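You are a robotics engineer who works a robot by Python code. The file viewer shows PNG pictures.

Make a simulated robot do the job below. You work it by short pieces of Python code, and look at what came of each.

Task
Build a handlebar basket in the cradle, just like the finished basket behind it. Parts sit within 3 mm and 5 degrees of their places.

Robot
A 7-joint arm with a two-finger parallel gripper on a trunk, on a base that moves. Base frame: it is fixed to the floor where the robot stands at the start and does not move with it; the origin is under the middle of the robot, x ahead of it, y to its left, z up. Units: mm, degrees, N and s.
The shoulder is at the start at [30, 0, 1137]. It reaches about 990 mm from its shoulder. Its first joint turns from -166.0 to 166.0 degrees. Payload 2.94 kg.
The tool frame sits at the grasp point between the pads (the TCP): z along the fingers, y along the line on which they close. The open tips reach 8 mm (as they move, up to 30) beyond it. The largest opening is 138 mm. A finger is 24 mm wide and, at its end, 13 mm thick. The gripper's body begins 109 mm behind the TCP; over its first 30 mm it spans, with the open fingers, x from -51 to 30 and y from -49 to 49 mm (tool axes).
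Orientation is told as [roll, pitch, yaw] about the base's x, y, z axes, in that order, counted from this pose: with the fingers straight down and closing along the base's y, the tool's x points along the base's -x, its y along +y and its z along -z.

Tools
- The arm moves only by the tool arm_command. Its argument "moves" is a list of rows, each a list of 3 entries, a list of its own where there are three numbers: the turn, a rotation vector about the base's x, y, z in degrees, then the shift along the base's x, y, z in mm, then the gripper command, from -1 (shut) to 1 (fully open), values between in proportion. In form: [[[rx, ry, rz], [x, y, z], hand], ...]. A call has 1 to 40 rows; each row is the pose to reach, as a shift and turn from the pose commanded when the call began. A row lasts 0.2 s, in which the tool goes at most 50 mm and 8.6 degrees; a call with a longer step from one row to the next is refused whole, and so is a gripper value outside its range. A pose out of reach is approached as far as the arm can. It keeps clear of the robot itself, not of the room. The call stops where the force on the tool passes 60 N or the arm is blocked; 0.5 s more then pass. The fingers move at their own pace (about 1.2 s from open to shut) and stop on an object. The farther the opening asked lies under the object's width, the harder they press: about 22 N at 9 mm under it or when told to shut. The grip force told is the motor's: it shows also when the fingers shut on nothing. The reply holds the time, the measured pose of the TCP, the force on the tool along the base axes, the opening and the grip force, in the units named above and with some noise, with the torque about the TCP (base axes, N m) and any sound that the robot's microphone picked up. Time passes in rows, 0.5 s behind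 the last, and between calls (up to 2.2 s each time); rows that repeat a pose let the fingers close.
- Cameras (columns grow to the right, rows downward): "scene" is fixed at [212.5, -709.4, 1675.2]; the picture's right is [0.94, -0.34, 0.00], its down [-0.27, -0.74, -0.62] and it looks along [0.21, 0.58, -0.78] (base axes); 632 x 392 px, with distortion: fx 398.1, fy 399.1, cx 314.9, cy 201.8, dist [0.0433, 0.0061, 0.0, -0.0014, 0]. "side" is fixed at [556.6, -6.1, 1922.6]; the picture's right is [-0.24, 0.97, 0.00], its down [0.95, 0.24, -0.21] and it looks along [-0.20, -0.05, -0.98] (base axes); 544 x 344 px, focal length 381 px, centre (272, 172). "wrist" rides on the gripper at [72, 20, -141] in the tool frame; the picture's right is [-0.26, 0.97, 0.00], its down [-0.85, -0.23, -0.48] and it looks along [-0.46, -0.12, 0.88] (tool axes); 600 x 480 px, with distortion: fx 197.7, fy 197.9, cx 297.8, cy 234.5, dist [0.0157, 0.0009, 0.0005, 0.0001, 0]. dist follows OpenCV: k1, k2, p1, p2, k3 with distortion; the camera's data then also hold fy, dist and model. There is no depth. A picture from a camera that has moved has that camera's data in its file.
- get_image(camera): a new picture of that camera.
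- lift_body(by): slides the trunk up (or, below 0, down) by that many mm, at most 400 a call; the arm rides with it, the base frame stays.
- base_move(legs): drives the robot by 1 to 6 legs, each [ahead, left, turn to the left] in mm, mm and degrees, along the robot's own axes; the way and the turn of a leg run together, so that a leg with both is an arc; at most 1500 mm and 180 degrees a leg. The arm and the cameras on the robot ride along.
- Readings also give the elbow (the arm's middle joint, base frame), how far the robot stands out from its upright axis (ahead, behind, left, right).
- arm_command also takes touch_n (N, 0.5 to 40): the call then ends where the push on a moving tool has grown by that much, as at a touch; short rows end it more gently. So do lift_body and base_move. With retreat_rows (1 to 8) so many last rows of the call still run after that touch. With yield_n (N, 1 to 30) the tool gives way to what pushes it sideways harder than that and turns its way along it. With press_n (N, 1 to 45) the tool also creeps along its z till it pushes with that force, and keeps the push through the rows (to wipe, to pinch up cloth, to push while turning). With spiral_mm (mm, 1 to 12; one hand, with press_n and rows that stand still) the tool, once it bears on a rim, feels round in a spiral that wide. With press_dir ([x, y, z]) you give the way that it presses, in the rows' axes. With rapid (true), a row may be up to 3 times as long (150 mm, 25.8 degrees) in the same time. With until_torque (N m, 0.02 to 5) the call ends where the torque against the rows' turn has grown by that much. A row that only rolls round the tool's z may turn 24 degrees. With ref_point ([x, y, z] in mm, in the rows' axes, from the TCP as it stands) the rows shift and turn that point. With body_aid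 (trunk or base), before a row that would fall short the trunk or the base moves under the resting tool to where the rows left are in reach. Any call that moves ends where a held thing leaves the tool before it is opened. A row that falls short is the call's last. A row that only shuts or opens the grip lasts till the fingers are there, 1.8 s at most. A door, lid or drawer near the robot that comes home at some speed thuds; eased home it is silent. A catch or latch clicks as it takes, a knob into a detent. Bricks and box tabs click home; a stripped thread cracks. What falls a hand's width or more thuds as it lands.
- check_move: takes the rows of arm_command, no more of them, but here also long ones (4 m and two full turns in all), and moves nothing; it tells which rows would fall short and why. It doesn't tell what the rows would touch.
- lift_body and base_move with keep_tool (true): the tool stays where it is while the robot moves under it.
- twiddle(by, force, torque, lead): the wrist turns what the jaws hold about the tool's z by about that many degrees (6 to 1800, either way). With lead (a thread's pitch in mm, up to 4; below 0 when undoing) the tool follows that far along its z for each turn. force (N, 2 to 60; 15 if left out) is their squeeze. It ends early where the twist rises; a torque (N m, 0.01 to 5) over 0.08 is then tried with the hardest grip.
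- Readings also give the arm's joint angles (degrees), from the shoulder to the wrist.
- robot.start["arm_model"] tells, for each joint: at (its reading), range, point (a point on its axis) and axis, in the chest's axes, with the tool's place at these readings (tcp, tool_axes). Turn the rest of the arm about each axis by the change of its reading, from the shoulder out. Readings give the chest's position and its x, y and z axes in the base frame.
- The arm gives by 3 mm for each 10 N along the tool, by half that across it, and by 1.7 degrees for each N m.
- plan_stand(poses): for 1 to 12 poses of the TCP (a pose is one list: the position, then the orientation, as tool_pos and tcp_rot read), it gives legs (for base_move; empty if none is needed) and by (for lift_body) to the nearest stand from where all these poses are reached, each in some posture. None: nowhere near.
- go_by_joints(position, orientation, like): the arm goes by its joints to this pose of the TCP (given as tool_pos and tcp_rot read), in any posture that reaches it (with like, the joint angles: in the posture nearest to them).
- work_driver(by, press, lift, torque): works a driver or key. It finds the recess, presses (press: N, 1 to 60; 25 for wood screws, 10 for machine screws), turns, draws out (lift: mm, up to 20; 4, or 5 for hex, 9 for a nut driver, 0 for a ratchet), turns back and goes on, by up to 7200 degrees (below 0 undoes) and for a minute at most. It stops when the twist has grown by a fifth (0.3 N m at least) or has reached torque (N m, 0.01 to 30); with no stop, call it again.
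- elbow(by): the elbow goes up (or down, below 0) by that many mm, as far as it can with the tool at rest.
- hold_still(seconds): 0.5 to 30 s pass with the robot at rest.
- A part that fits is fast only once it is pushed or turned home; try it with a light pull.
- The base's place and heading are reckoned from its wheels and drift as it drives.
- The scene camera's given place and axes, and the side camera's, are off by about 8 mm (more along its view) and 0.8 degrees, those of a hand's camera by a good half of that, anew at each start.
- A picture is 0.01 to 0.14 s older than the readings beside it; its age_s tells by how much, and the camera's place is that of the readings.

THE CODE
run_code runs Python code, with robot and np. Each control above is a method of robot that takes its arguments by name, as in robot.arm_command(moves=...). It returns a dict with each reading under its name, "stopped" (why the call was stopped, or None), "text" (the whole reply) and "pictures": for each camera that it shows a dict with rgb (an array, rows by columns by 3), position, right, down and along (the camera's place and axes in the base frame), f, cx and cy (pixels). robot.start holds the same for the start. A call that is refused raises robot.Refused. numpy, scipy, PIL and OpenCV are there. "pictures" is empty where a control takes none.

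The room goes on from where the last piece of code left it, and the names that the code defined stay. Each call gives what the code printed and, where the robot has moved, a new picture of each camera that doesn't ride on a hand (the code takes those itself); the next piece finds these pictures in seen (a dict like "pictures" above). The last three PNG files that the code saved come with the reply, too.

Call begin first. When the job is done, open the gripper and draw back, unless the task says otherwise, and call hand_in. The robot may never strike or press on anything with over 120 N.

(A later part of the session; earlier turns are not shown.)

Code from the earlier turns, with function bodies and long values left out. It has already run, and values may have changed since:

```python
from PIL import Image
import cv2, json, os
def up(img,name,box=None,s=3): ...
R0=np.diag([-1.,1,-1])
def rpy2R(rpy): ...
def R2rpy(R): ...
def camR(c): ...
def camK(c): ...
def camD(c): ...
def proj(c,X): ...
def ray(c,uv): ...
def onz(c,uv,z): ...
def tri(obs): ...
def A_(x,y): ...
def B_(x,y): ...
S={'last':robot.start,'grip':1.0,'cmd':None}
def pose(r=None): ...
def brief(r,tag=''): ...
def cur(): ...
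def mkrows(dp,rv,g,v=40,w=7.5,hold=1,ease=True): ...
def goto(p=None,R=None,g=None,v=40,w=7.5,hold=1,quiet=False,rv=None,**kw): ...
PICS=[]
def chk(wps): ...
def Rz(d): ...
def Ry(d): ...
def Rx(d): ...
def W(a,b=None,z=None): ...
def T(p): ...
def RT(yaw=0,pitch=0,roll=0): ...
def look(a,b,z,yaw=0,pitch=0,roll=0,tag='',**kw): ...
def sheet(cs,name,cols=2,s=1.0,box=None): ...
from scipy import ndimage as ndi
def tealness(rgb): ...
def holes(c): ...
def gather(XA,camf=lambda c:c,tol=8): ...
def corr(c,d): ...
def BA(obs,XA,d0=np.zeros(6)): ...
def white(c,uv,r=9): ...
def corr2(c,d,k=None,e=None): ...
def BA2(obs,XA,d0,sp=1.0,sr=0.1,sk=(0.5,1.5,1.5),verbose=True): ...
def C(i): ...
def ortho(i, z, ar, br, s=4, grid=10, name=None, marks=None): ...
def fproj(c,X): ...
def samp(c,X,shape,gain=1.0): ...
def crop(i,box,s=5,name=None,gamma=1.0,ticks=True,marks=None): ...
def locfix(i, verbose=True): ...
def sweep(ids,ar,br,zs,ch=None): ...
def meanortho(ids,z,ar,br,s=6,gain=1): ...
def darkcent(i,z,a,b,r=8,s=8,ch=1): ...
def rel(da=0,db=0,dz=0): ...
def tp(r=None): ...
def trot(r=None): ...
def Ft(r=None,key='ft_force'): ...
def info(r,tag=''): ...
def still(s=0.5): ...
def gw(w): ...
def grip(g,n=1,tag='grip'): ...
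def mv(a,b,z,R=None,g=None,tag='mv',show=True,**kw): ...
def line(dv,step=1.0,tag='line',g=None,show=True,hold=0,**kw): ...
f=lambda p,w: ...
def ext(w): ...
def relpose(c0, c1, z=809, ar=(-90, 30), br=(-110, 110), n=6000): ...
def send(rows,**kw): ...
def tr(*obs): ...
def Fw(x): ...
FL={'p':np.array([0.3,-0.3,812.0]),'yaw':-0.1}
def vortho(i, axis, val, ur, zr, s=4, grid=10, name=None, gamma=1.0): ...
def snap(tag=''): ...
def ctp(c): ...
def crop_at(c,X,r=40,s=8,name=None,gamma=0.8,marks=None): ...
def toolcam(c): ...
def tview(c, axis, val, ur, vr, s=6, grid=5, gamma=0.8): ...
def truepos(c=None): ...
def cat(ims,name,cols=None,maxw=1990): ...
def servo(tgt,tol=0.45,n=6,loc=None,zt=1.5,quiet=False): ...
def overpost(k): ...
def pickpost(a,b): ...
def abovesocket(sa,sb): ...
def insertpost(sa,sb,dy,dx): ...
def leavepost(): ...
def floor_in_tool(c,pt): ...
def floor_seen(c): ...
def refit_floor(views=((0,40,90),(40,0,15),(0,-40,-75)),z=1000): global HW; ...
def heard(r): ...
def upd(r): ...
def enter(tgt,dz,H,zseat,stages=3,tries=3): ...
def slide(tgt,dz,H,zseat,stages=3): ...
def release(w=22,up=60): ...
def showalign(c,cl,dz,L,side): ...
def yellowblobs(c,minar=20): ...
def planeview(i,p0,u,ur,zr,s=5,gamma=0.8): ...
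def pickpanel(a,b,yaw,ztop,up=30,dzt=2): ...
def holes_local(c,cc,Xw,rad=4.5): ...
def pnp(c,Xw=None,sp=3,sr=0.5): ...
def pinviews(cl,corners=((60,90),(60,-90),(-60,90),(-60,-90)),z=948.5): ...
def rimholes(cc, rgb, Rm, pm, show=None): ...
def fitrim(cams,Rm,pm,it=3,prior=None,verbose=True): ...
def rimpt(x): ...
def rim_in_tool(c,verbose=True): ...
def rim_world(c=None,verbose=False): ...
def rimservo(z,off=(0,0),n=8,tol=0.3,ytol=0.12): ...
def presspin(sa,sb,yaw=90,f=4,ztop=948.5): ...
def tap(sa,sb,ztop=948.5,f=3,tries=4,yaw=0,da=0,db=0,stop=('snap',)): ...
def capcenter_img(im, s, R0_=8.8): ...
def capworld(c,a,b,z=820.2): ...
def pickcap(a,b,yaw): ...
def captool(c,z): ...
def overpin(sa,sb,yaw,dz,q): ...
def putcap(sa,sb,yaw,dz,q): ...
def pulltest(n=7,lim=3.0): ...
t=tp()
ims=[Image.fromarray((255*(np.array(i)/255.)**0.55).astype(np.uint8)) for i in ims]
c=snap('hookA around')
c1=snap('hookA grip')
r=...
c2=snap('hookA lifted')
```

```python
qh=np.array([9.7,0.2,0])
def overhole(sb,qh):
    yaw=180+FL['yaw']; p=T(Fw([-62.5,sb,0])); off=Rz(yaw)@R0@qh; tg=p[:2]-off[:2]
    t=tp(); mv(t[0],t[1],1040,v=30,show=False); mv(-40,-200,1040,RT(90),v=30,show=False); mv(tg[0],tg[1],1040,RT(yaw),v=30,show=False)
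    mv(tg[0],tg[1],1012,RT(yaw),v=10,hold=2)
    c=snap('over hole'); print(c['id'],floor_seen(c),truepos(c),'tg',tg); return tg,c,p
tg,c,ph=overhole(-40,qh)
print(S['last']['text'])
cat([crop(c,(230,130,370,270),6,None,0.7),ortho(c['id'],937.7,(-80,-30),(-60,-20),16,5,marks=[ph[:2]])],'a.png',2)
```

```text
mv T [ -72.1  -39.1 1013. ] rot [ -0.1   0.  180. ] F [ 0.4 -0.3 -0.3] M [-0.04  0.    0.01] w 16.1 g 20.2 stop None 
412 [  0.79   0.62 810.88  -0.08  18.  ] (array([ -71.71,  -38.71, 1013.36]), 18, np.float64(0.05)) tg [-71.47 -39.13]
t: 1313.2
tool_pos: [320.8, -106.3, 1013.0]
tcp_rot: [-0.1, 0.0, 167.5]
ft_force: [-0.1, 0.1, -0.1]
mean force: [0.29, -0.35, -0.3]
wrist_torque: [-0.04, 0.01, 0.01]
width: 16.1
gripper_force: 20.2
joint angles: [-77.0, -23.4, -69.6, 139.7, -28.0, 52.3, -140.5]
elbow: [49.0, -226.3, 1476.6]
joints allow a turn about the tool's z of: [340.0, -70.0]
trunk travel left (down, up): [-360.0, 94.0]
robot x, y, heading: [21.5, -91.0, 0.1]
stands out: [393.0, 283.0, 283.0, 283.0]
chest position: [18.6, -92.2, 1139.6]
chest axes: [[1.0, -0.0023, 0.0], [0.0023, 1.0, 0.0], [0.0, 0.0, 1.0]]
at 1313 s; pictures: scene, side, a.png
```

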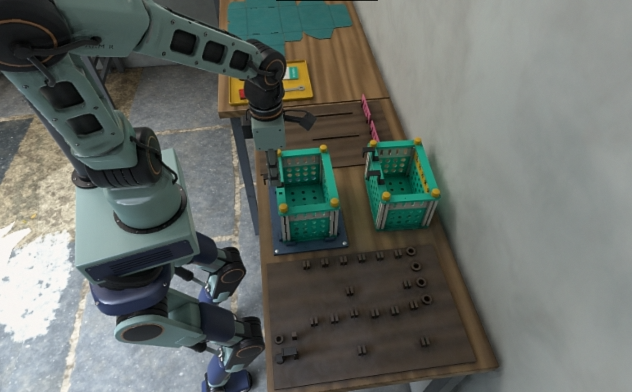

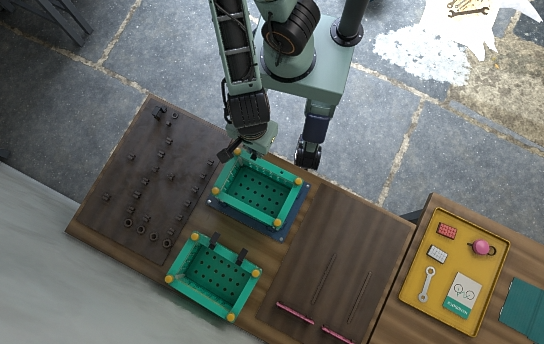

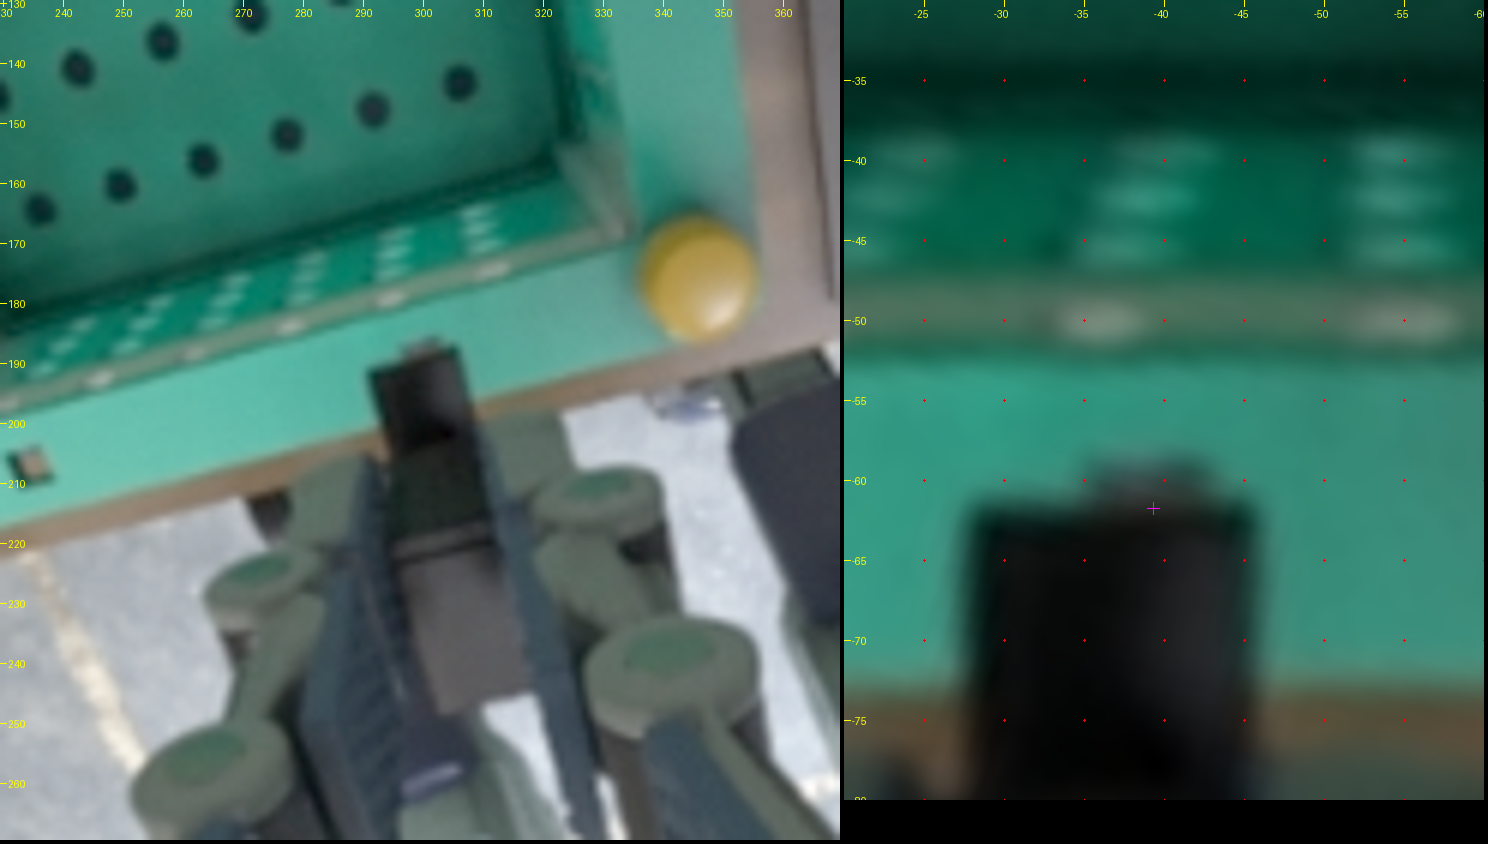

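```python
tg=tg+np.array([-0.5,0.15])
servo([tg[0],tg[1],994],tol=0.45,n=6)
r=line((0,0,-8),0.25,touch_n=2.5); c=snap('hookA in'); print(truepos(c),tg)
cat([crop(c,(250,160,350,260),8,None,0.7),ortho(c['id'],937.7,(-80,-40),(-60,-20),16,5,marks=[ph[:2]])],'a.png',2)
```

```text
servo [ -71.7   -38.75 1013.3 ] 18 0.05 err [ -0.27  -0.24 -19.3 ]
  servo [-71.03 -38.2  993.94] 18 0.05 err [-0.94 -0.78  0.06]
  servo [-72.28 -39.72 993.91] 18 0.05 err [0.31 0.74 0.09]
  servo [-72.63 -38.45 993.46] 18 0.04 err [ 0.66 -0.54  0.54]
  servo [-71.05 -38.27 993.9 ] 18 0.05 err [-0.92 -0.71  0.1 ]
  servo [-72.25 -39.24 993.97] 18 0.05 err [0.29 0.26 0.03]
line T [-71.5 -40.7 985.3] rot [ -0.1   0.  180. ] F [ 0.5  0.4 -0.8] M [ 0.02  0.01 -0.02] w 16.1 g 21.0 stop None 
(array([-71.9 , -39.35, 985.78]), 18, np.float64(0.04)) [-71.97 -38.98]
at 1324 s; pictures: scene, side, a.png
```

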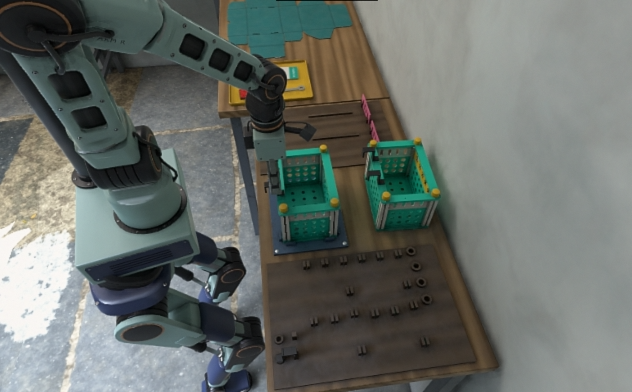

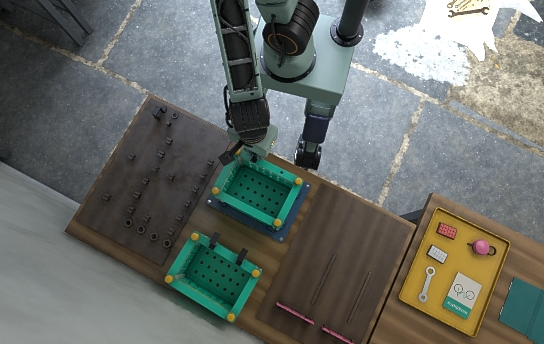

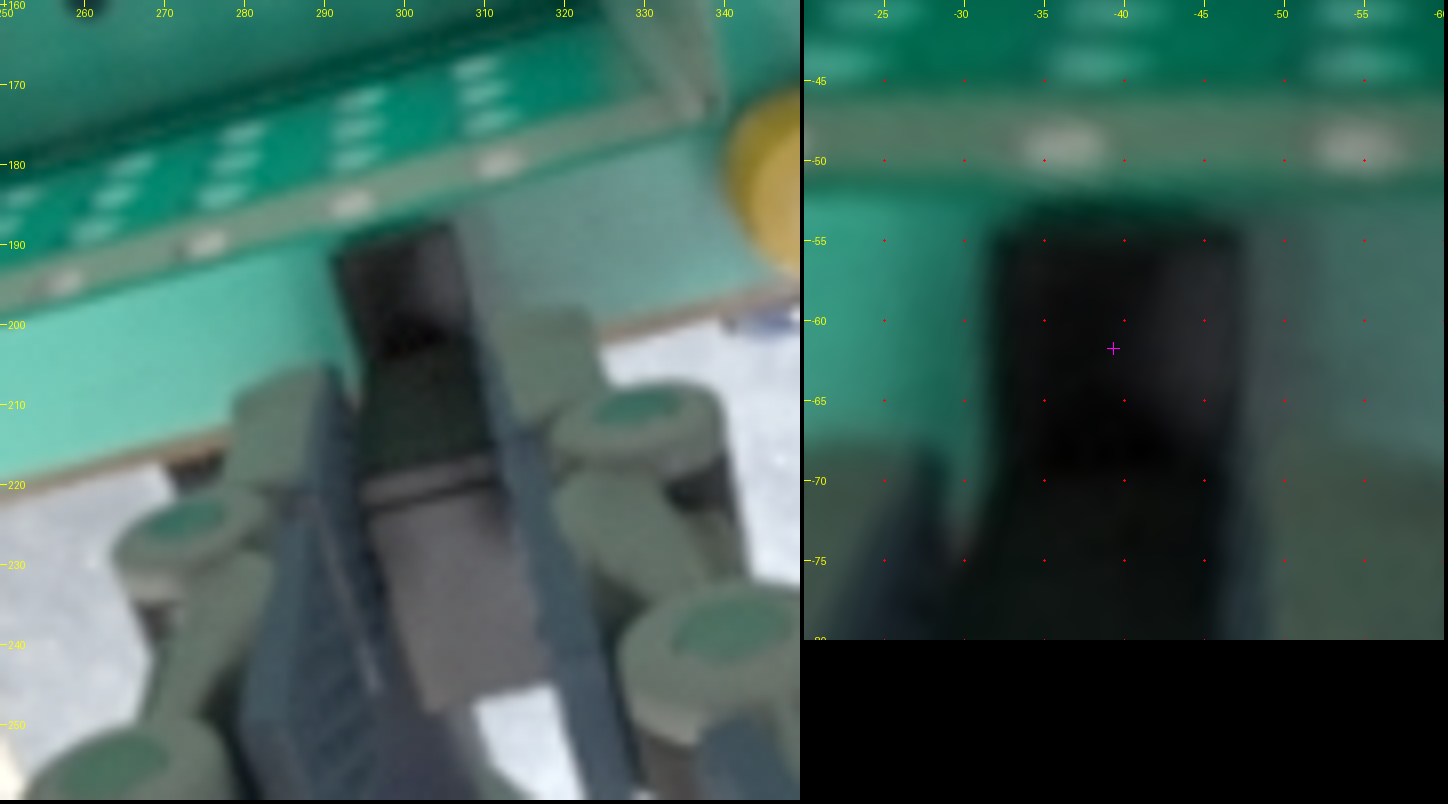

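```python
r=line((0,0,-7),0.2,touch_n=5); print(truepos()); info(still(0.6))
```

```text
SOUND (1326.6, ['heard: snap, pop'], array([-72., -40., 983.]))
line T [-72.  -39.7 983.4] rot [ -0.1   0.  180. ] F [-0.5 -0.3  0.8] M [-0.    0.01  0.02] w 16.1 g 20.3 stop stopped in row 13: the force on the tool changed by as much as was asked; the commanded pose now lies on the row's line, as far along as the tool got heard: snap, pop
(array([-71.62, -39.62, 984.79]), 18, np.float64(0.05))
 T [-71.9 -39.8 983.4] rot [ -0.1   0.  180. ] F [-0.2  0.3  0.2] M [0.04 0.06 0.  ] w 16.1 g 20.4 stop None
at 1327 s; pictures: scene, side
```

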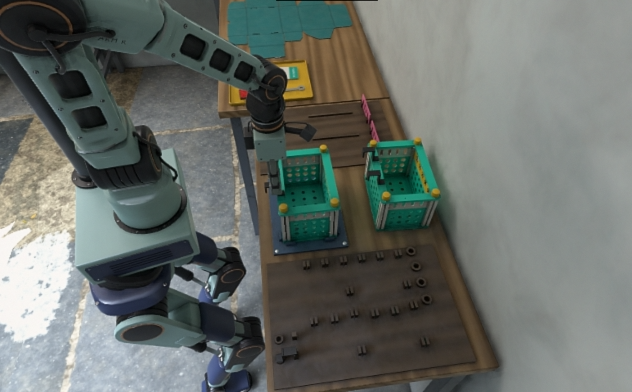

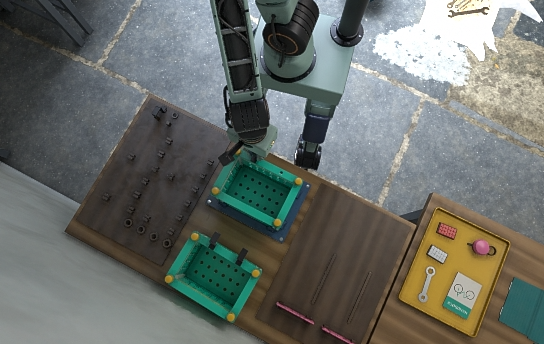

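```python
r=line((0,0,-3),0.15,touch_n=3.5); print(truepos()); info(still(0.6))
```

```text
line T [-72.  -39.7 983.4] rot [ -0.1   0.  180. ] F [-0.2  0.2  0.8] M [-0.02  0.04  0.02] w 16.1 g 20.8 stop stopped in row 7: the force on the tool changed by as much as was asked; the commanded pose now lies on the row's line, as far along as the tool got 
(array([-71.67, -39.56, 984.78]), 18, np.float64(0.05))
 T [-72.  -39.7 983.4] rot [ -0.1   0.  180. ] F [-0.   0.1  0.1] M [-0.04  0.02 -0.01] w 16.1 g 20.3 stop None
at 1330 s; pictures: scene, side
```

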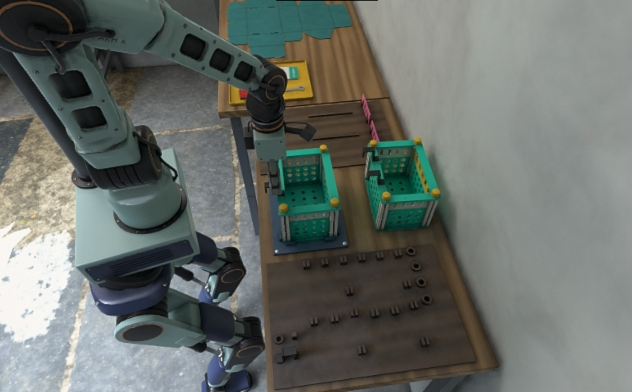

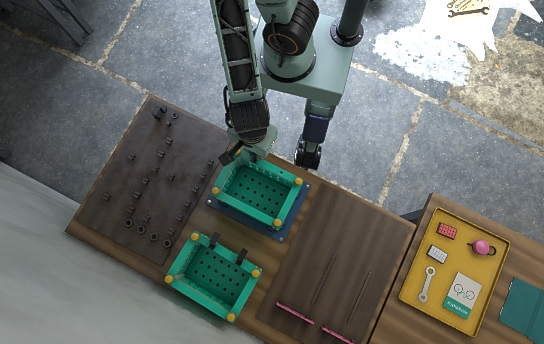

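```python
tot,c0,c=pulltest(n=6,lim=1.5)
r=line((0,0,-tot),0.2,touch_n=5,hold=2); print(truepos())
```

```text
[-71.69 -39.61 984.72]
0 [-72.  -39.7 983.4] [-0.   -0.03  0.06] [ 0.16 -0.02 -0.05] 16.1
1 [-72.  -39.7 983.4] [-0.04  0.02 -0.05] [ 0.   -0.14  0.15] 16.1
2 [-72.  -39.7 983.4] [-0.   -0.04 -0.02] [ 0.3  -0.19  0.42] 16.1
3 [-72.2 -39.8 983.9] [-0.08  0.07  0.54] [-0.19  0.33 -1.96] 16.1
line T [-72.2 -40.2 983.9] rot [ -0.1   0.  180. ] F [-0.6 -0.3  2.8] M [-0.02  0.01  0.  ] w 16.1 g 20.5 stop None 
(array([-72.56, -39.29, 984.73]), 18, np.float64(0.05))
at 1336 s; pictures: scene, side
```

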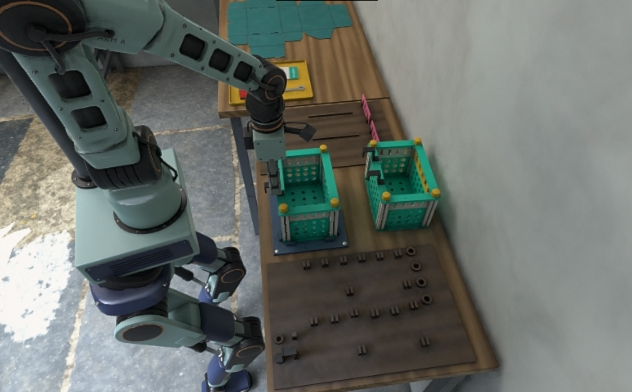

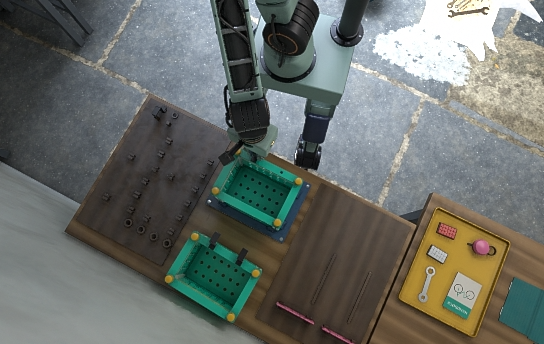

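```python
def labels(c):
    cc=C(c); vv,uu=np.mgrid[0:480,0:600]; U=np.c_[uu.ravel(),vv.ravel()].astype(np.float64)
    n=cv2.undistortPoints(U[:,None],camK(cc),np.array(camD(cc),float))[:,0]; D=np.c_[n,np.ones(len(n))]@camR(cc).T
    o=cc['position']; best=np.full(len(D),np.inf); lab=np.zeros(len(D),int)
    def box(ctr,yaw,lo,hi,l):
        R=Rz(yaw); ol=(T(o)-ctr)@R; Dl=(T(o+D)-T(o))@R
        with np.errstate(all='ignore'):
            t0=(np.array(lo)-ol)/Dl; t1=(np.array(hi)-ol)/Dl
        tn=np.minimum(t0,t1).max(1); tf=np.maximum(t0,t1).min(1); m=(tn<tf)&(tn>0)&(tn<best); best[m]=tn[m]; lab[m]=l
    box(np.zeros(3),0,[-3000,-3000,-10],[3000,3000,0],1)
    box(np.zeros(3),0,[-128,-440,780],[335,1200,805],2); box(np.zeros(3),0,[335,-3000,0],[400,3000,2500],0)
    box(np.zeros(3),0,[-900,-420,0],[-135,260,1300],0) if False else None
    for ctr,yaw,z0,ls in ((np.r_[FL['p'][:2],0],FL['yaw'],0,(3,4,5)),(np.array([254.,6,0]),-3,-9.4,(2,2,2))):
        box(ctr,yaw,[-71,-101,809+z0],[71,101,812+z0 if z0==0 else 803],ls[0])
        for s in (1,-1):
            box(ctr,yaw,[s*60-1.5,-98,812+z0],[s*60+1.5,98,931+z0],ls[1]); box(ctr,yaw,[-68,s*90-1.5,812+z0],[68,s*90+1.5,931+z0],ls[1])
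            box(ctr,yaw,[s*62.5-12,-104,931+z0],[s*62.5+12,104,937.7+z0],ls[2]); box(ctr,yaw,[-74,s*92.5-12,931+z0],[74,s*92.5+12,937.7+z0],ls[2])
            for s2 in (1,-1): box(ctr,yaw,[s*60-11,s2*90-11,937.7+z0],[s*60+11,s2*90+11,952+z0],6 if z0==0 else 2)
    X=o+D*np.where(np.isfinite(best),best,1000)[:,None]; lab=lab.reshape(480,600)
    M=np.zeros((480,600),np.uint8); cv2.fillPoly(M,[np.array([(268,192),(285,180),(340,185),(368,232),(440,315),(530,312),(599,360),(599,479),(20,479),(110,372),(210,345),(240,255)])],1)
    lab[M>0]=0; Xt=T(X).reshape(480,600,3)
    lab[(lab==1)&(Xt[...,0]<0)&(np.abs(Xt[...,1]+50)<900)]=0
    return lab,X.reshape(480,600,3)
def align(c0,c1,X,mask,piv,iters=6):
    cc=C(c0); f=lambda c:ndi.gaussian_filter(np.log(c['rgb'].astype(float)+12),(0.9,0.9,0))-ndi.gaussian_filter(np.log(c['rgb'].astype(float)+12),(4,4,0))
    I0,I1=f(c0),f(c1); gy,gx=np.gradient(I0,axis=(0,1)); mask=mask&(np.hypot(gx,gy).max(2)>0.012); mask[:6]=mask[-6:]=False; mask[:,:6]=mask[:,-6:]=False
    v,u=np.nonzero(mask); P=X[v,u]; U0=fproj(cc,P); xi=np.zeros(6)
    mot=lambda xi:fproj(cc,P+xi[:3]+np.cross(np.radians(xi[3:]),P-piv))-U0
    J=np.stack([mot(np.eye(6)[k]*0.1)/0.1 for k in range(6)],2); A=(gx[v,u][:,:,None]*J[:,None,0]+gy[v,u][:,:,None]*J[:,None,1]).reshape(-1,6)
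    for it in range(iters):
        d=mot(xi); r=(I0[v,u]-np.stack([ndi.map_coordinates(I1[...,k],[v+d[:,1],u+d[:,0]],order=3,mode='nearest') for k in range(3)],1)).ravel()
        s=1.5*np.median(np.abs(r)); w=1/(1+(r/(2*s))**2); H=(A*w[:,None]).T@A; xi+=np.linalg.solve(H,(A*w[:,None]).T@r)
    return xi,np.linalg.inv(H)*s*s*20,len(v)
def motion(i0,i1,show=False):
    c0,c1=PICS[i0],PICS[i1]; lab,X=labels(c0); piv=W(0,0,812); res={}
    er=lambda m,k=2:ndi.binary_erosion(m,iterations=k)
    for name,m in (('static',er((lab==1)|(lab==2),5)),('floor',er(lab==3,3)),('rim',ndi.binary_dilation(lab==5,iterations=1)&(lab>0)&~ndi.binary_dilation(lab==6,iterations=2)),('wall',er(lab==4,3))):
        res[name]=align(c0,c1,X,m.copy(),piv)
    xs,Cs,_=res['static']; tq=lambda d:T(piv+d)-T(piv)
    at=lambda xi,p:tq(xi[:3]+np.cross(np.radians(xi[3:]),p-piv))
    print(i0,i1,'hand moved',(-at(xs,c0['tp'])).round(2),'n',[v[2] for v in res.values()])
    for name,z in (('floor',812),('wall',870),('rim',937)):
        xi,Cv,_=res[name]; d=xi-xs
        print('  ',name,'centre',at(d,W(0,0,z)).round(2),'rot',tq(d[3:]).round(2),'+-',np.sqrt(np.diag(Cv+Cs)).round(2),'dz NR,FR,FL,NL',[round(at(d,W(a,b,z))[2],2) for a,b in ((-60,-90),(60,-90),(60,90),(-60,90))])
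    if show:
        col=np.array([[0,0,0],[90,90,90],[200,200,0],[255,0,0],[0,0,255],[0,255,255],[255,0,255]]); Image.fromarray((0.65*c0['rgb']+0.35*col[lab]).astype(np.uint8)).resize((1200,960)).save('a.png')
motion(346,347); motion(346,349); motion(346,351); motion(346,353,True); motion(367,371); motion(367,374); motion(389,391); motion(422,426)
```

```text
346 347 hand moved [-0.41  0.13  0.03] n [47534, 9068, 12972, 14291]
   floor centre [-0.21  0.21  0.02] rot [-0.01  0.02 -0.07] +- [0.02 0.02 0.07 0.06 0.07 0.02] dz NR,FR,FL,NL [np.float64(0.06), np.float64(0.02), np.float64(-0.01), np.float64(0.03)]
   wall centre [-0.19  0.21  0.07] rot [-0.02 -0.01 -0.06] +- [0.01 0.01 0.02 0.01 0.01 0.01] dz NR,FR,FL,NL [np.float64(0.09), np.float64(0.11), np.float64(0.05), np.float64(0.02)]
   rim centre [-0.23  0.2   0.06] rot [ 0.01 -0.06 -0.09] +- [0.02 0.01 0.01 0.01 0.01 0.  ] dz NR,FR,FL,NL [np.float64(-0.02), np.float64(0.11), np.float64(0.15), np.float64(0.02)]
346 349 hand moved [-1.21 -0.04  0.44] n [47534, 9068, 12972, 14291]
   floor centre [-0.61 -0.    0.22] rot [-0.02 -0.1  -0.26] +- [0.02 0.02 0.07 0.05 0.07 0.02] dz NR,FR,FL,NL [np.float64(0.15), np.float64(0.35), np.float64(0.3), np.float64(0.1)]
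   wall centre [-0.67  0.11  0.24] rot [-0.1  -0.05 -0.27] +- [0.01 0.01 0.02 0.01 0.01 0.01] dz NR,FR,FL,NL [np.float64(0.34), np.float64(0.44), np.float64(0.14), np.float64(0.04)]
   rim centre [-0.74  0.22  0.29] rot [-0.11 -0.11 -0.26] +- [0.02 0.01 0.02 0.01 0.01 0.  ] dz NR,FR,FL,NL [np.float64(0.34), np.float64(0.57), np.float64(0.23), np.float64(0.0)]
346 351 hand moved [-0.4   0.23  0.39] n [47534, 9068, 12972, 14291]
   floor centre [-0.26  0.09  0.06] rot [ 0.02  0.02 -0.12] +- [0.02 0.02 0.08 0.06 0.08 0.02] dz NR,FR,FL,NL [np.float64(0.05), np.float64(0.0), np.float64(0.06), np.float64(0.11)]
   wall centre [-0.24  0.22  0.17] rot [-0.12 -0.01 -0.07] +- [0.01 0.01 0.02 0.01 0.01 0.01] dz NR,FR,FL,NL [np.float64(0.35), np.float64(0.38), np.float64(-0.01), np.float64(-0.04)]
   rim centre [-0.26  0.28  0.2 ] rot [-0.08 -0.02 -0.1 ] +- [0.02 0.01 0.01 0.01 0.01 0.  ] dz NR,FR,FL,NL [np.float64(0.3), np.float64(0.34), np.float64(0.1), np.float64(0.06)]
346 353 hand moved [-0.39  0.4   1.33] n [47534, 9068, 12972, 14291]
   floor centre [-0.03 -0.34  0.69] rot [-0.1  -0.06 -0.13] +- [0.03 0.02 0.09 0.07 0.09 0.02] dz NR,FR,FL,NL [np.float64(0.78), np.float64(0.92), np.float64(0.59), np.float64(0.46)]
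   wall centre [-0.17  0.04  0.66] rot [-0.34 -0.08 -0.07] +- [0.01 0.01 0.02 0.01 0.01 0.01] dz NR,FR,FL,NL [np.float64(1.11), np.float64(1.27), np.float64(0.21), np.float64(0.05)]
   rim centre [-0.26  0.37  0.69] rot [-0.3  -0.08 -0.1 ] +- [0.02 0.01 0.02 0.01 0.01 0.  ] dz NR,FR,FL,NL [np.float64(1.07), np.float64(1.24), np.float64(0.3), np.float64(0.13)]
367 371 hand moved [-0.75  0.1   0.75] n [63695, 12165, 11065, 7422]
   floor centre [-0.13  0.04  0.26] rot [-0.06 -0.22  0.02] +- [0.01 0.01 0.06 0.07 0.08 0.01] dz NR,FR,FL,NL [np.float64(0.14), np.float64(0.59), np.float64(0.39), np.float64(-0.06)]
   wall centre [-0.41  0.08  0.45] rot [-0.01 -0.27 -0.01] +- [0.02 0.02 0.04 0.02 0.01 0.01] dz NR,FR,FL,NL [np.float64(0.19), np.float64(0.74), np.float64(0.72), np.float64(0.16)]
   rim centre [-0.68  0.12  0.45] rot [-0.09 -0.2   0.01] +- [0.02 0.02 0.01 0.01 0.01 0.01] dz NR,FR,FL,NL [np.float64(0.38), np.float64(0.81), np.float64(0.51), np.float64(0.09)]
367 374 hand moved [-0.32  0.07  0.93] n [63695, 12165, 11065, 7422]
   floor centre [0.04 0.37 0.42] rot [ 0.06 -0.37 -0.01] +- [0.02 0.02 0.07 0.07 0.09 0.02] dz NR,FR,FL,NL [np.float64(-0.06), np.float64(0.71), np.float64(0.9), np.float64(0.13)]
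   wall centre [-0.14  0.22  0.55] rot [ 0.11 -0.22 -0.05] +- [0.02 0.02 0.04 0.02 0.02 0.01] dz NR,FR,FL,NL [np.float64(0.14), np.float64(0.61), np.float64(0.96), np.float64(0.49)]
   rim centre [-0.34  0.12  0.48] rot [ 0.01 -0.13 -0.01] +- [0.02 0.02 0.01 0.01 0.01 0.01] dz NR,FR,FL,NL [np.float64(0.32), np.float64(0.6), np.float64(0.64), np.float64(0.36)]
389 391 hand moved [-0.07 -0.03  0.06] n [45041, 8142, 12928, 14518]
   floor centre [-0.14 -0.01  0.01] rot [-0.    0.04  0.01] +- [0.02 0.02 0.07 0.05 0.07 0.02] dz NR,FR,FL,NL [np.float64(0.06), np.float64(-0.03), np.float64(-0.04), np.float64(0.05)]
   wall centre [-0.12 -0.02  0.04] rot [ 0.01 -0.01 -0.01] +- [0.01 0.01 0.02 0.01 0.01 0.01] dz NR,FR,FL,NL [np.float64(0.0), np.float64(0.04), np.float64(0.07), np.float64(0.04)]
   rim centre [-0.1  -0.03  0.03] rot [ 0.02  0.   -0.01] +- [0.02 0.01 0.01 0.   0.01 0.  ] dz NR,FR,FL,NL [np.float64(0.01), np.float64(0.0), np.float64(0.06), np.float64(0.06)]
422 426 hand moved [-0.19 -0.11  0.51] n [57669, 9107, 13775, 8445]
   floor centre [-0.04 -0.04 -0.06] rot [ 0.09 -0.14  0.  ] +- [0.01 0.01 0.07 0.07 0.1  0.01] dz NR,FR,FL,NL [np.float64(-0.35), np.float64(-0.05), np.float64(0.23), np.float64(-0.07)]
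   wall centre [-0.01 -0.04 -0.07] rot [ 0.04  0.02 -0.02] +- [0.02 0.02 0.04 0.02 0.02 0.01] dz NR,FR,FL,NL [np.float64(-0.11), np.float64(-0.15), np.float64(-0.03), np.float64(0.01)]
   rim centre [-0.25 -0.12  0.18] rot [-0.01  0.19 -0.02] +- [0.02 0.02 0.01 0.01 0.01 0.  ] dz NR,FR,FL,NL [np.float64(0.4), np.float64(0.01), np.float64(-0.03), np.float64(0.36)]
at 1336 s; pictures: a.png
```

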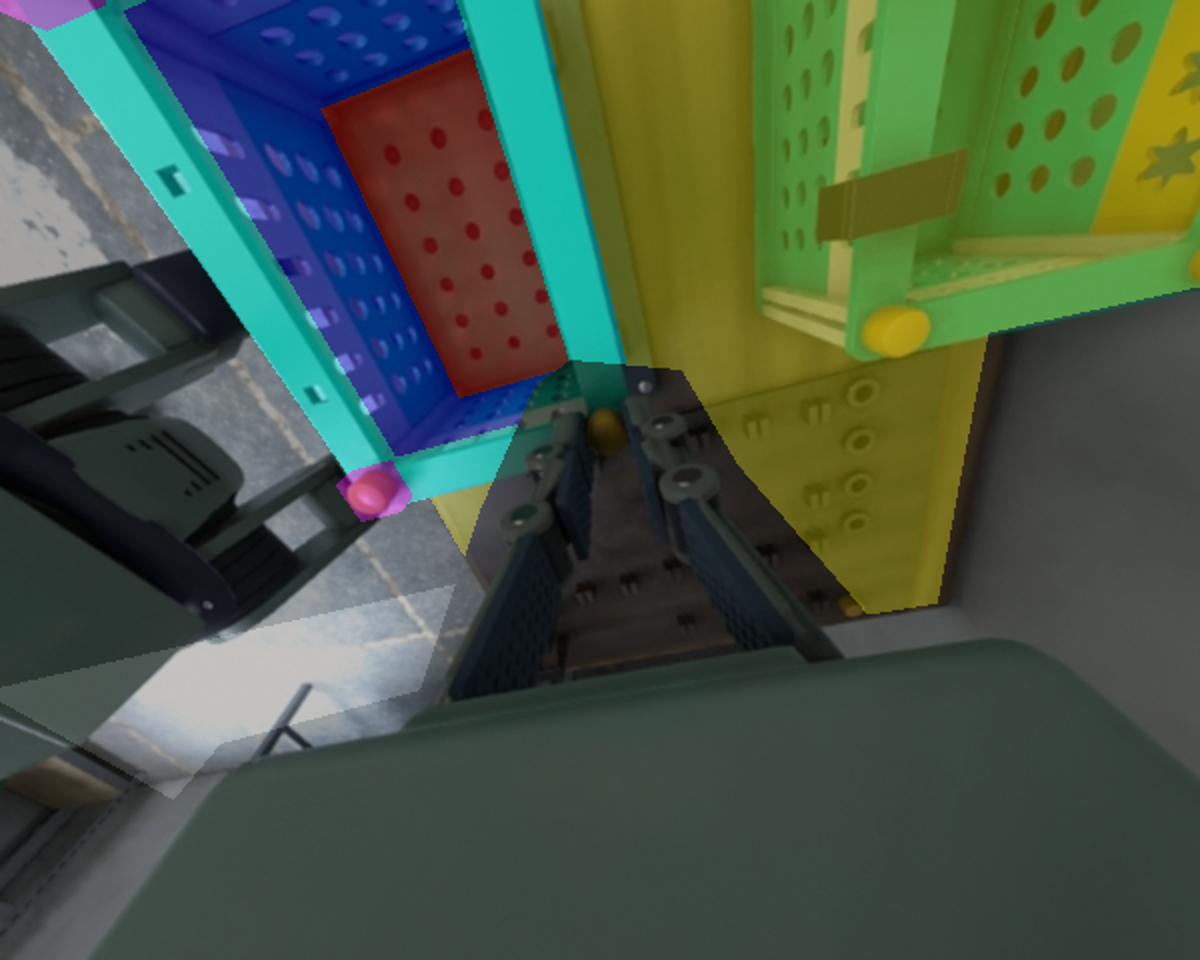

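```python
r=grip(gw(26),2)
r=line((0,0,32),3,touch_n=3,hold=1); assert r['stopped'] is None
c=snap('hookA done'); print(truepos(c),floor_seen(c)); im0=crop(c,(230,130,370,270),6,None,0.7)
t=tp(); mv(t[0],t[1],1050,show=False); mv(-40,-200,1050,RT(90),show=False); mv(-88,-382.8,1040,RT(0),show=False); mv(-88,-382.8,892,RT(0),v=20,hold=2)
c=snap('over hook B'); print(c['id'],ctp(c))
im=Image.fromarray((255*(np.array(ortho(c['id'],852,(-120,-50),(-410,-355),12,5))/255.)**0.55).astype(np.uint8))
cat([im0,im],'a.png',2)
```

```text
grip T [-71.8 -40.9 982.8] rot [  -0.1    0.1 -179.8] F [0.3 0.  0.6] M [0.   0.   0.02] w 26.2 g 0.0 stop None 
line T [ -72.5  -40.8 1014.2] rot [  -0.1    0.1 -179.8] F [ 0.2 -0.6 -1.5] M [ 0.03 -0.04  0.02] w 26.2 g 0.1 stop None 
(array([ -72.06,  -39.25, 1015.93]), 18, np.float64(0.05)) [  0.94   1.02 812.    -0.04  18.  ]
mv T [ -86.4 -381.1  891.6] rot [ 0.1  0.2 -0. ] F [0.4 0.1 0.2] M [ 0.03  0.02 -0.02] w 26.2 g 0.0 stop None 
429 [ -87.46 -381.94  891.79]
at 1350 s; pictures: scene, side, a.png
```

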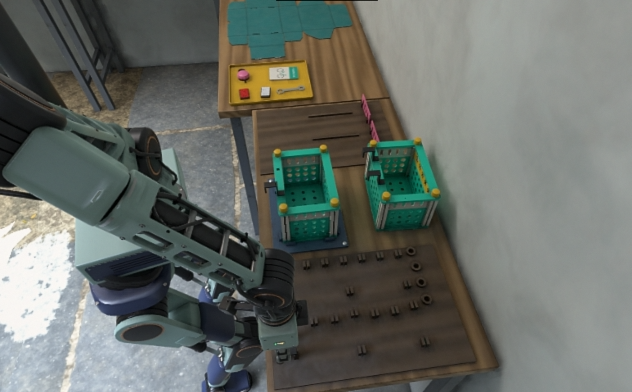

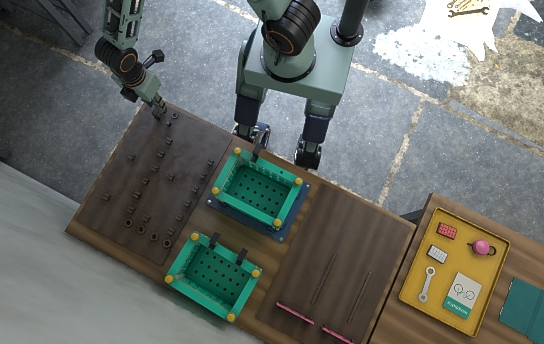

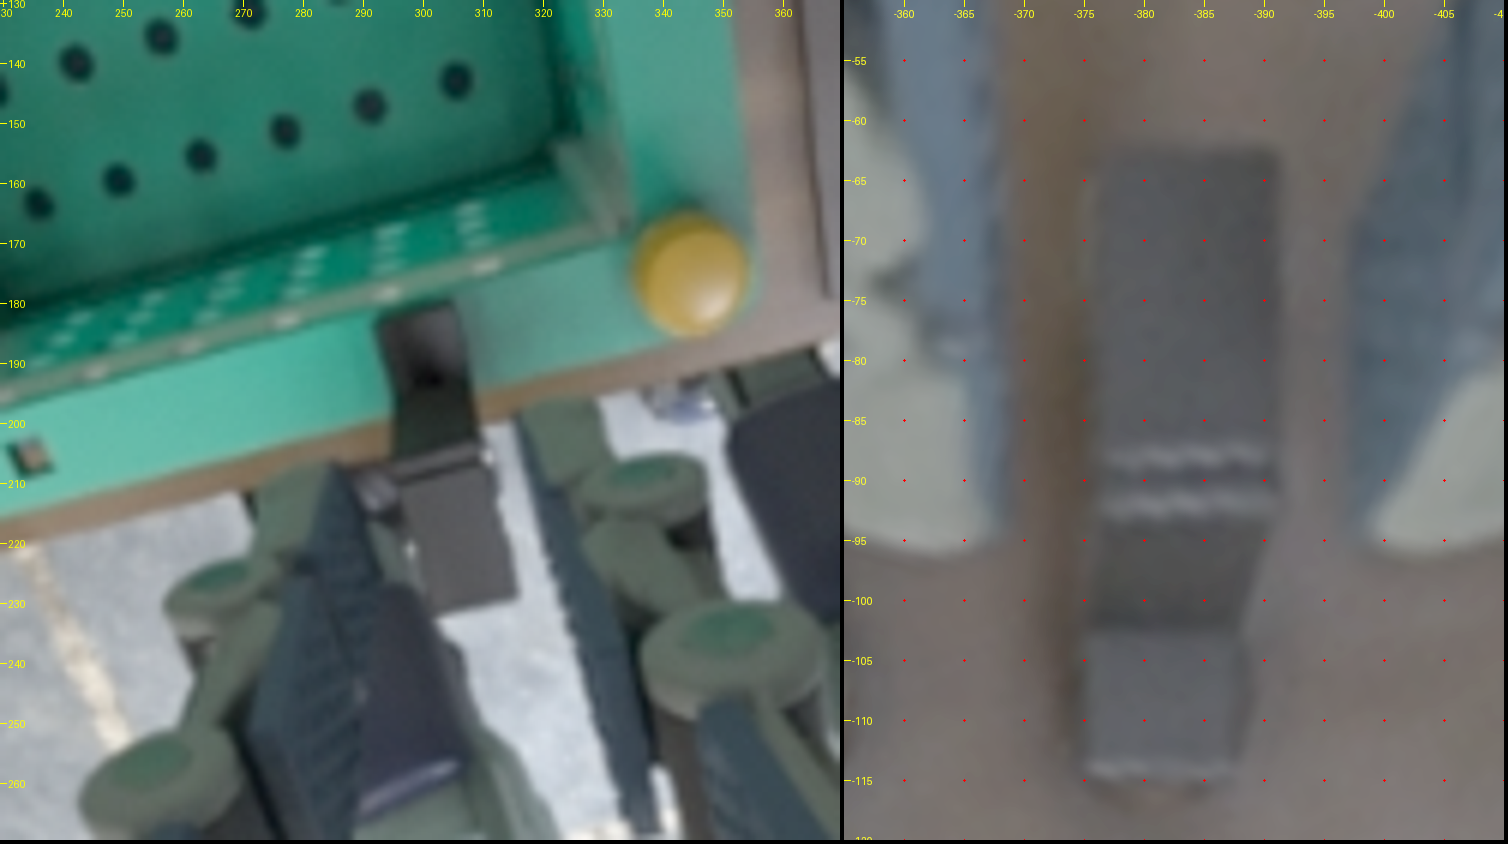

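```python
print(S['last']['text'])
r=mv(-87.5,-383.6,860,RT(0),g=gw(25),v=4,touch_n=3,hold=2); assert r['stopped'] is None
c=snap('hookB around'); print(c['id'],ctp(c))
cat([crop(c,(250,150,360,270),7,None,0.6),tview(c,'z',8,(-25,25),(-35,32),12,5,0.6)],'a.png',2)
```

```text
t: 1349.7
tool_pos: [232.9, -437.2, 891.6]
tcp_rot: [0.1, 0.2, -12.5]
ft_force: [-0.8, 0.9, 0.6]
mean force: [0.39, 0.02, 0.15]
wrist_torque: [0.03, 0.01, -0.02]
width: 26.2
gripper_force: 0.0
joint angles: [-75.1, -36.9, -129.0, 124.2, -46.1, 40.5, -9.6]
elbow: [13.6, -323.9, 1414.8]
joints allow a turn about the tool's z of: [190.0, -180.0]
trunk travel left (down, up): [-360.0, 94.0]
robot x, y, heading: [21.5, -91.0, 0.1]
stands out: [283.0, 283.0, 283.0, 399.0]
chest position: [18.8, -92.1, 1140.0]
chest axes: [[1.0, -0.0023, -0.0001], [0.0023, 1.0, -0.0001], [0.0001, 0.0001, 1.0]]
mv T [ -87.1 -383.3  861. ] rot [ 0.1  0.2 -0. ] F [-0.2  0.2 -0.1] M [-0.03  0.02 -0.04] w 24.8 g 0.0 stop None 
430 [ -87.47 -383.6   860.45]
at 1352 s; pictures: scene, side, a.png
```

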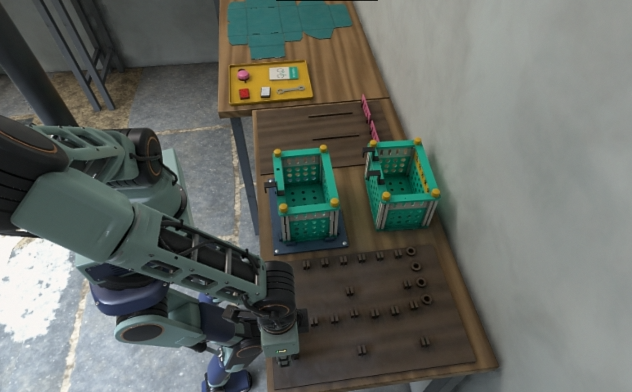

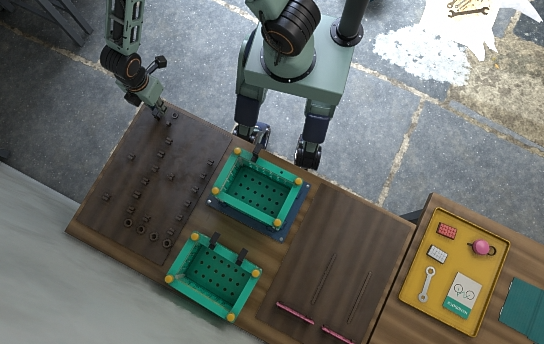

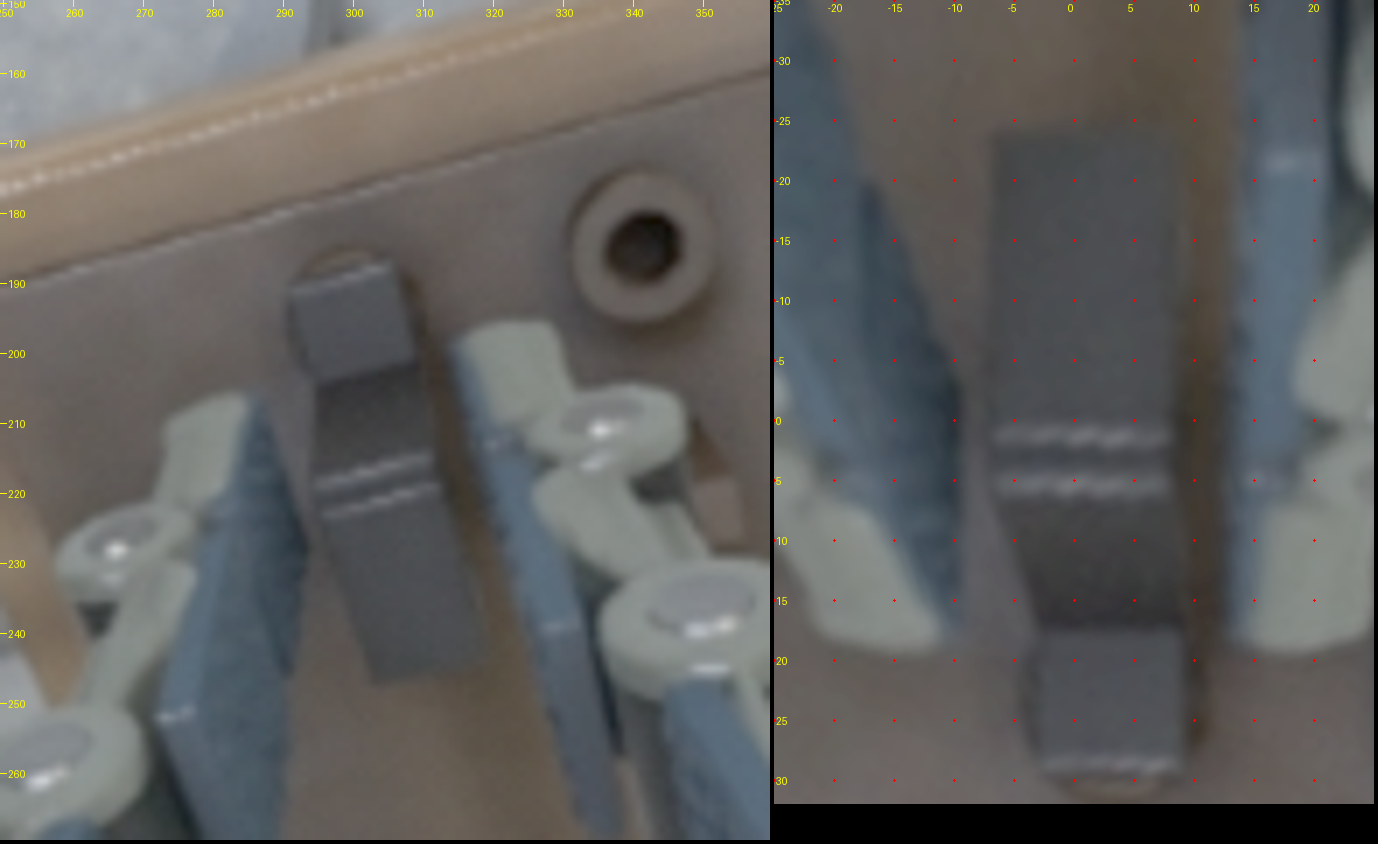

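```python
line((0,0.4,0),0.5,hold=1,show=False)
grip(gw(20)); r=grip(gw(5),2)
c1=snap('hookB grip'); print(ctp(c1))
r=line((0,0,14),0.7,touch_n=4,hold=1)
if r['stopped'] is None: r=line((0,0,30),5,hold=2)
c2=snap('hookB lifted'); print(c2['id'],ctp(c2))
cat([tview(PICS[411],'z',7.5,(-15,15),(-30,32),14,5,0.6),tview(c2,'z',7.5,(-15,15),(-30,32),14,5,0.6),tview(PICS[411],'z',41.5,(-15,15),(-30,32),14,5,0.6),tview(c2,'z',41.5,(-15,15),(-30,32),14,5,0.6)],'a.png',4)
```

```text
grip T [ -87.2 -382.8  860.5] rot [ 0.1  0.2 -0. ] F [-0.1  0.2 -0.3] M [ 0.01 -0.04  0.02] w 19.5 g 0.1 stop None 
grip T [ -87.1 -382.8  860.5] rot [ 0.1  0.2 -0. ] F [ 0.  -0.2 -0.1] M [0.02 0.   0.02] w 16.0 g 20.6 stop None 
[ -87.51 -383.15  860.18]
line T [ -87.  -384.2  873.9] rot [ 0.1  0.2 -0. ] F [0.4 0.1 0.4] M [ 0.01 -0.01  0.01] w 16.0 g 21.2 stop None 
line T [ -88.5 -382.8  903.1] rot [ 0.1  0.2 -0. ] F [ 0.2 -0.4 -0.1] M [-0.    0.01  0.02] w 16.0 g 20.9 stop None 
432 [ -87.72 -382.86  903.9 ]
at 1361 s; pictures: scene, side, a.png
```

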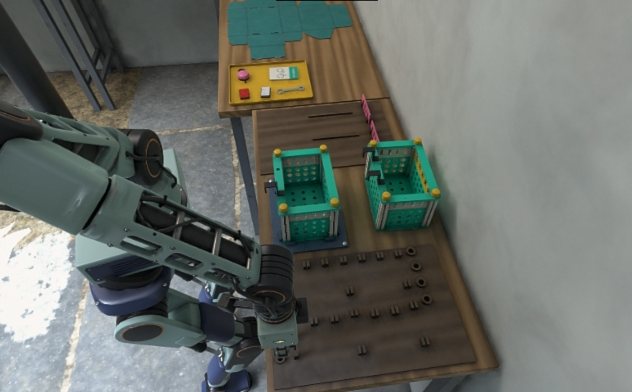

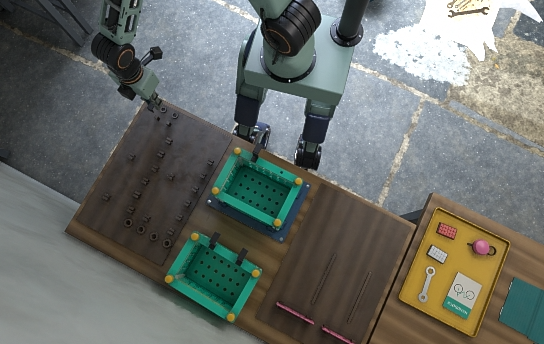

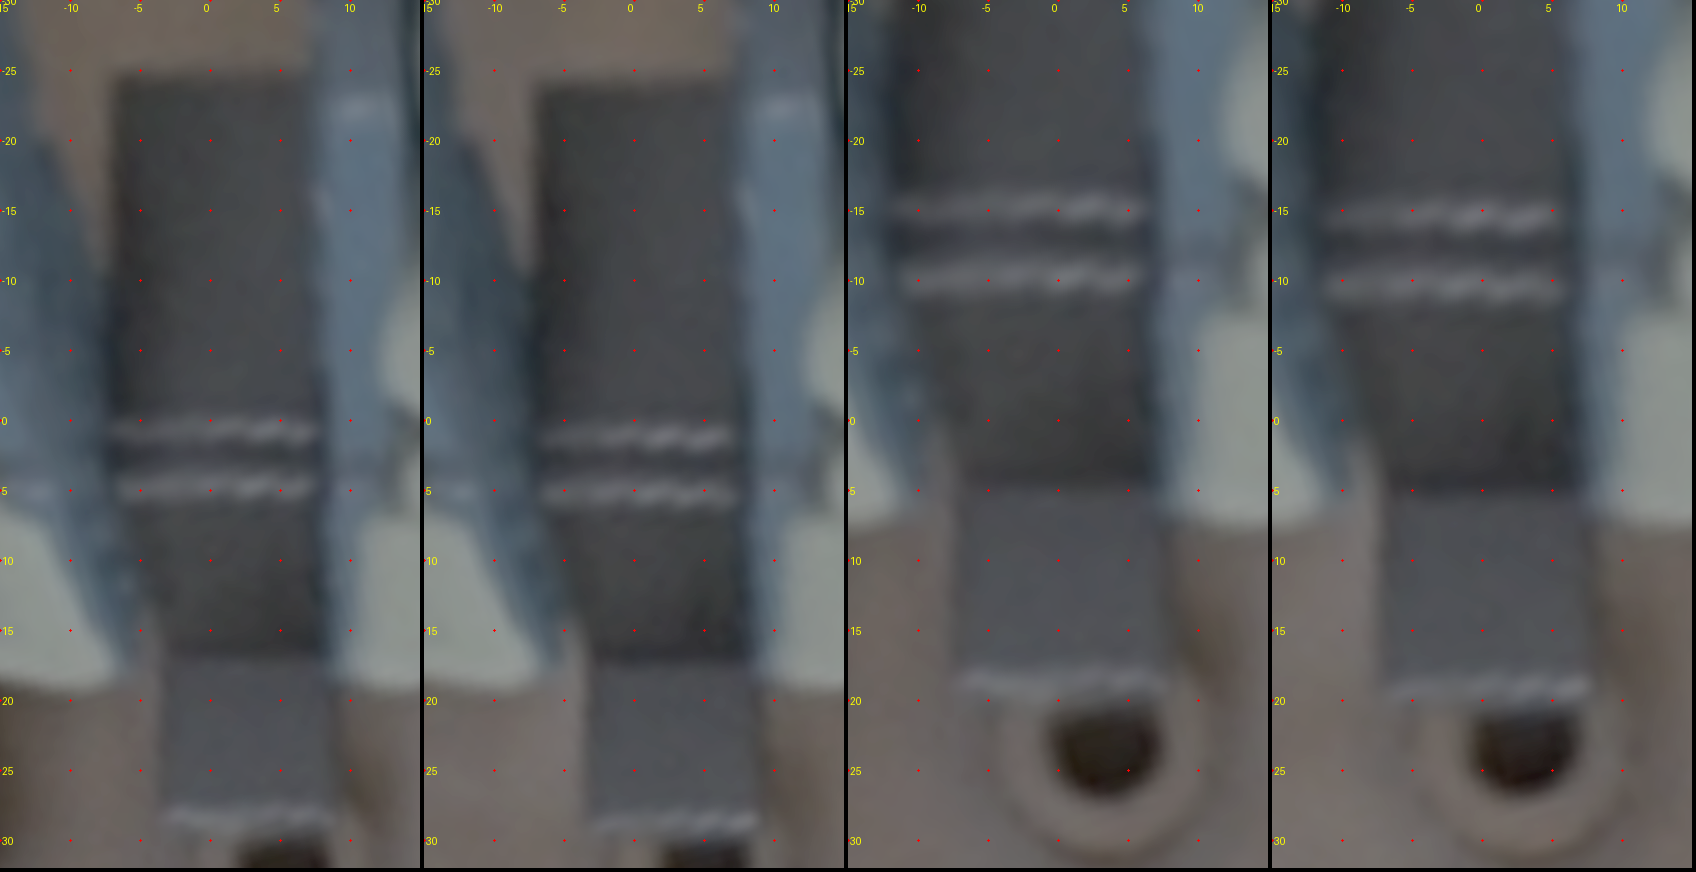

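```python
t=tp(); mv(t[0],t[1],1055,v=30,show=False); mv(60,-250,1055,RT(45),v=30)
print(S['last']['text'])
r=upd(robot.elbow(by=100)); S['cmd']=None; print(r['text'])
print(chk([(W(0,-100,1055),RT(110)),(W(-72,40,1055),RT(180)),(W(-72,40,984),RT(180))]))
```

```text
mv T [  60.2 -249.4 1055.3] rot [-0.1 -0.2 45. ] F [0.2 0.5 0.6] M [-0.04  0.01  0.  ] w 16.0 g 20.6 stop None 
t: 1364.6
tool_pos: [404.5, -340.3, 1055.3]
tcp_rot: [-0.1, -0.2, 32.5]
ft_force: [0.3, 0.4, 0.6]
wrist_torque: [-0.04, 0.02, 0.0]
width: 16.0
gripper_force: 20.6
joint angles: [-85.7, -37.1, -99.6, 108.1, -39.2, 69.7, -33.4]
elbow: [63.8, -315.5, 1424.3]
joints allow a turn about the tool's z of: [230.0, -160.0]
trunk travel left (down, up): [-360.0, 94.0]
robot x, y, heading: [21.5, -91.0, 0.1]
stands out: [437.0, 283.0, 283.0, 306.0]
chest position: [18.4, -90.9, 1138.8]
chest axes: [[1.0, -0.0023, -0.0002], [0.0023, 1.0, -0.0001], [0.0002, 0.0001, 1.0]]
t: 1365.7
tool_pos: [404.4, -340.1, 1055.2]
tcp_rot: [-0.1, -0.3, 32.5]
ft_force: [-0.8, 0.1, 0.0]
wrist_torque: [-0.05, 0.03, 0.02]
width: 16.0
gripper_force: 21.6
joint angles: [-100.4, -20.3, -126.4, 108.2, -18.5, 60.5, -51.2]
elbow: [104.0, -229.5, 1471.5]
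out of reach, approached as far as the arm can: row 1
trunk travel left (down, up): [-360.0, 94.0]
robot x, y, heading: [21.5, -91.0, 0.1]
stands out: [437.0, 283.0, 283.0, 305.0]
chest position: [19.6, -91.5, 1139.5]
chest axes: [[1.0, -0.0023, -0.0002], [0.0023, 1.0, -0.0003], [0.0002, 0.0003, 1.0]]
every row is in reach
at 1366 s; pictures: scene, side
```

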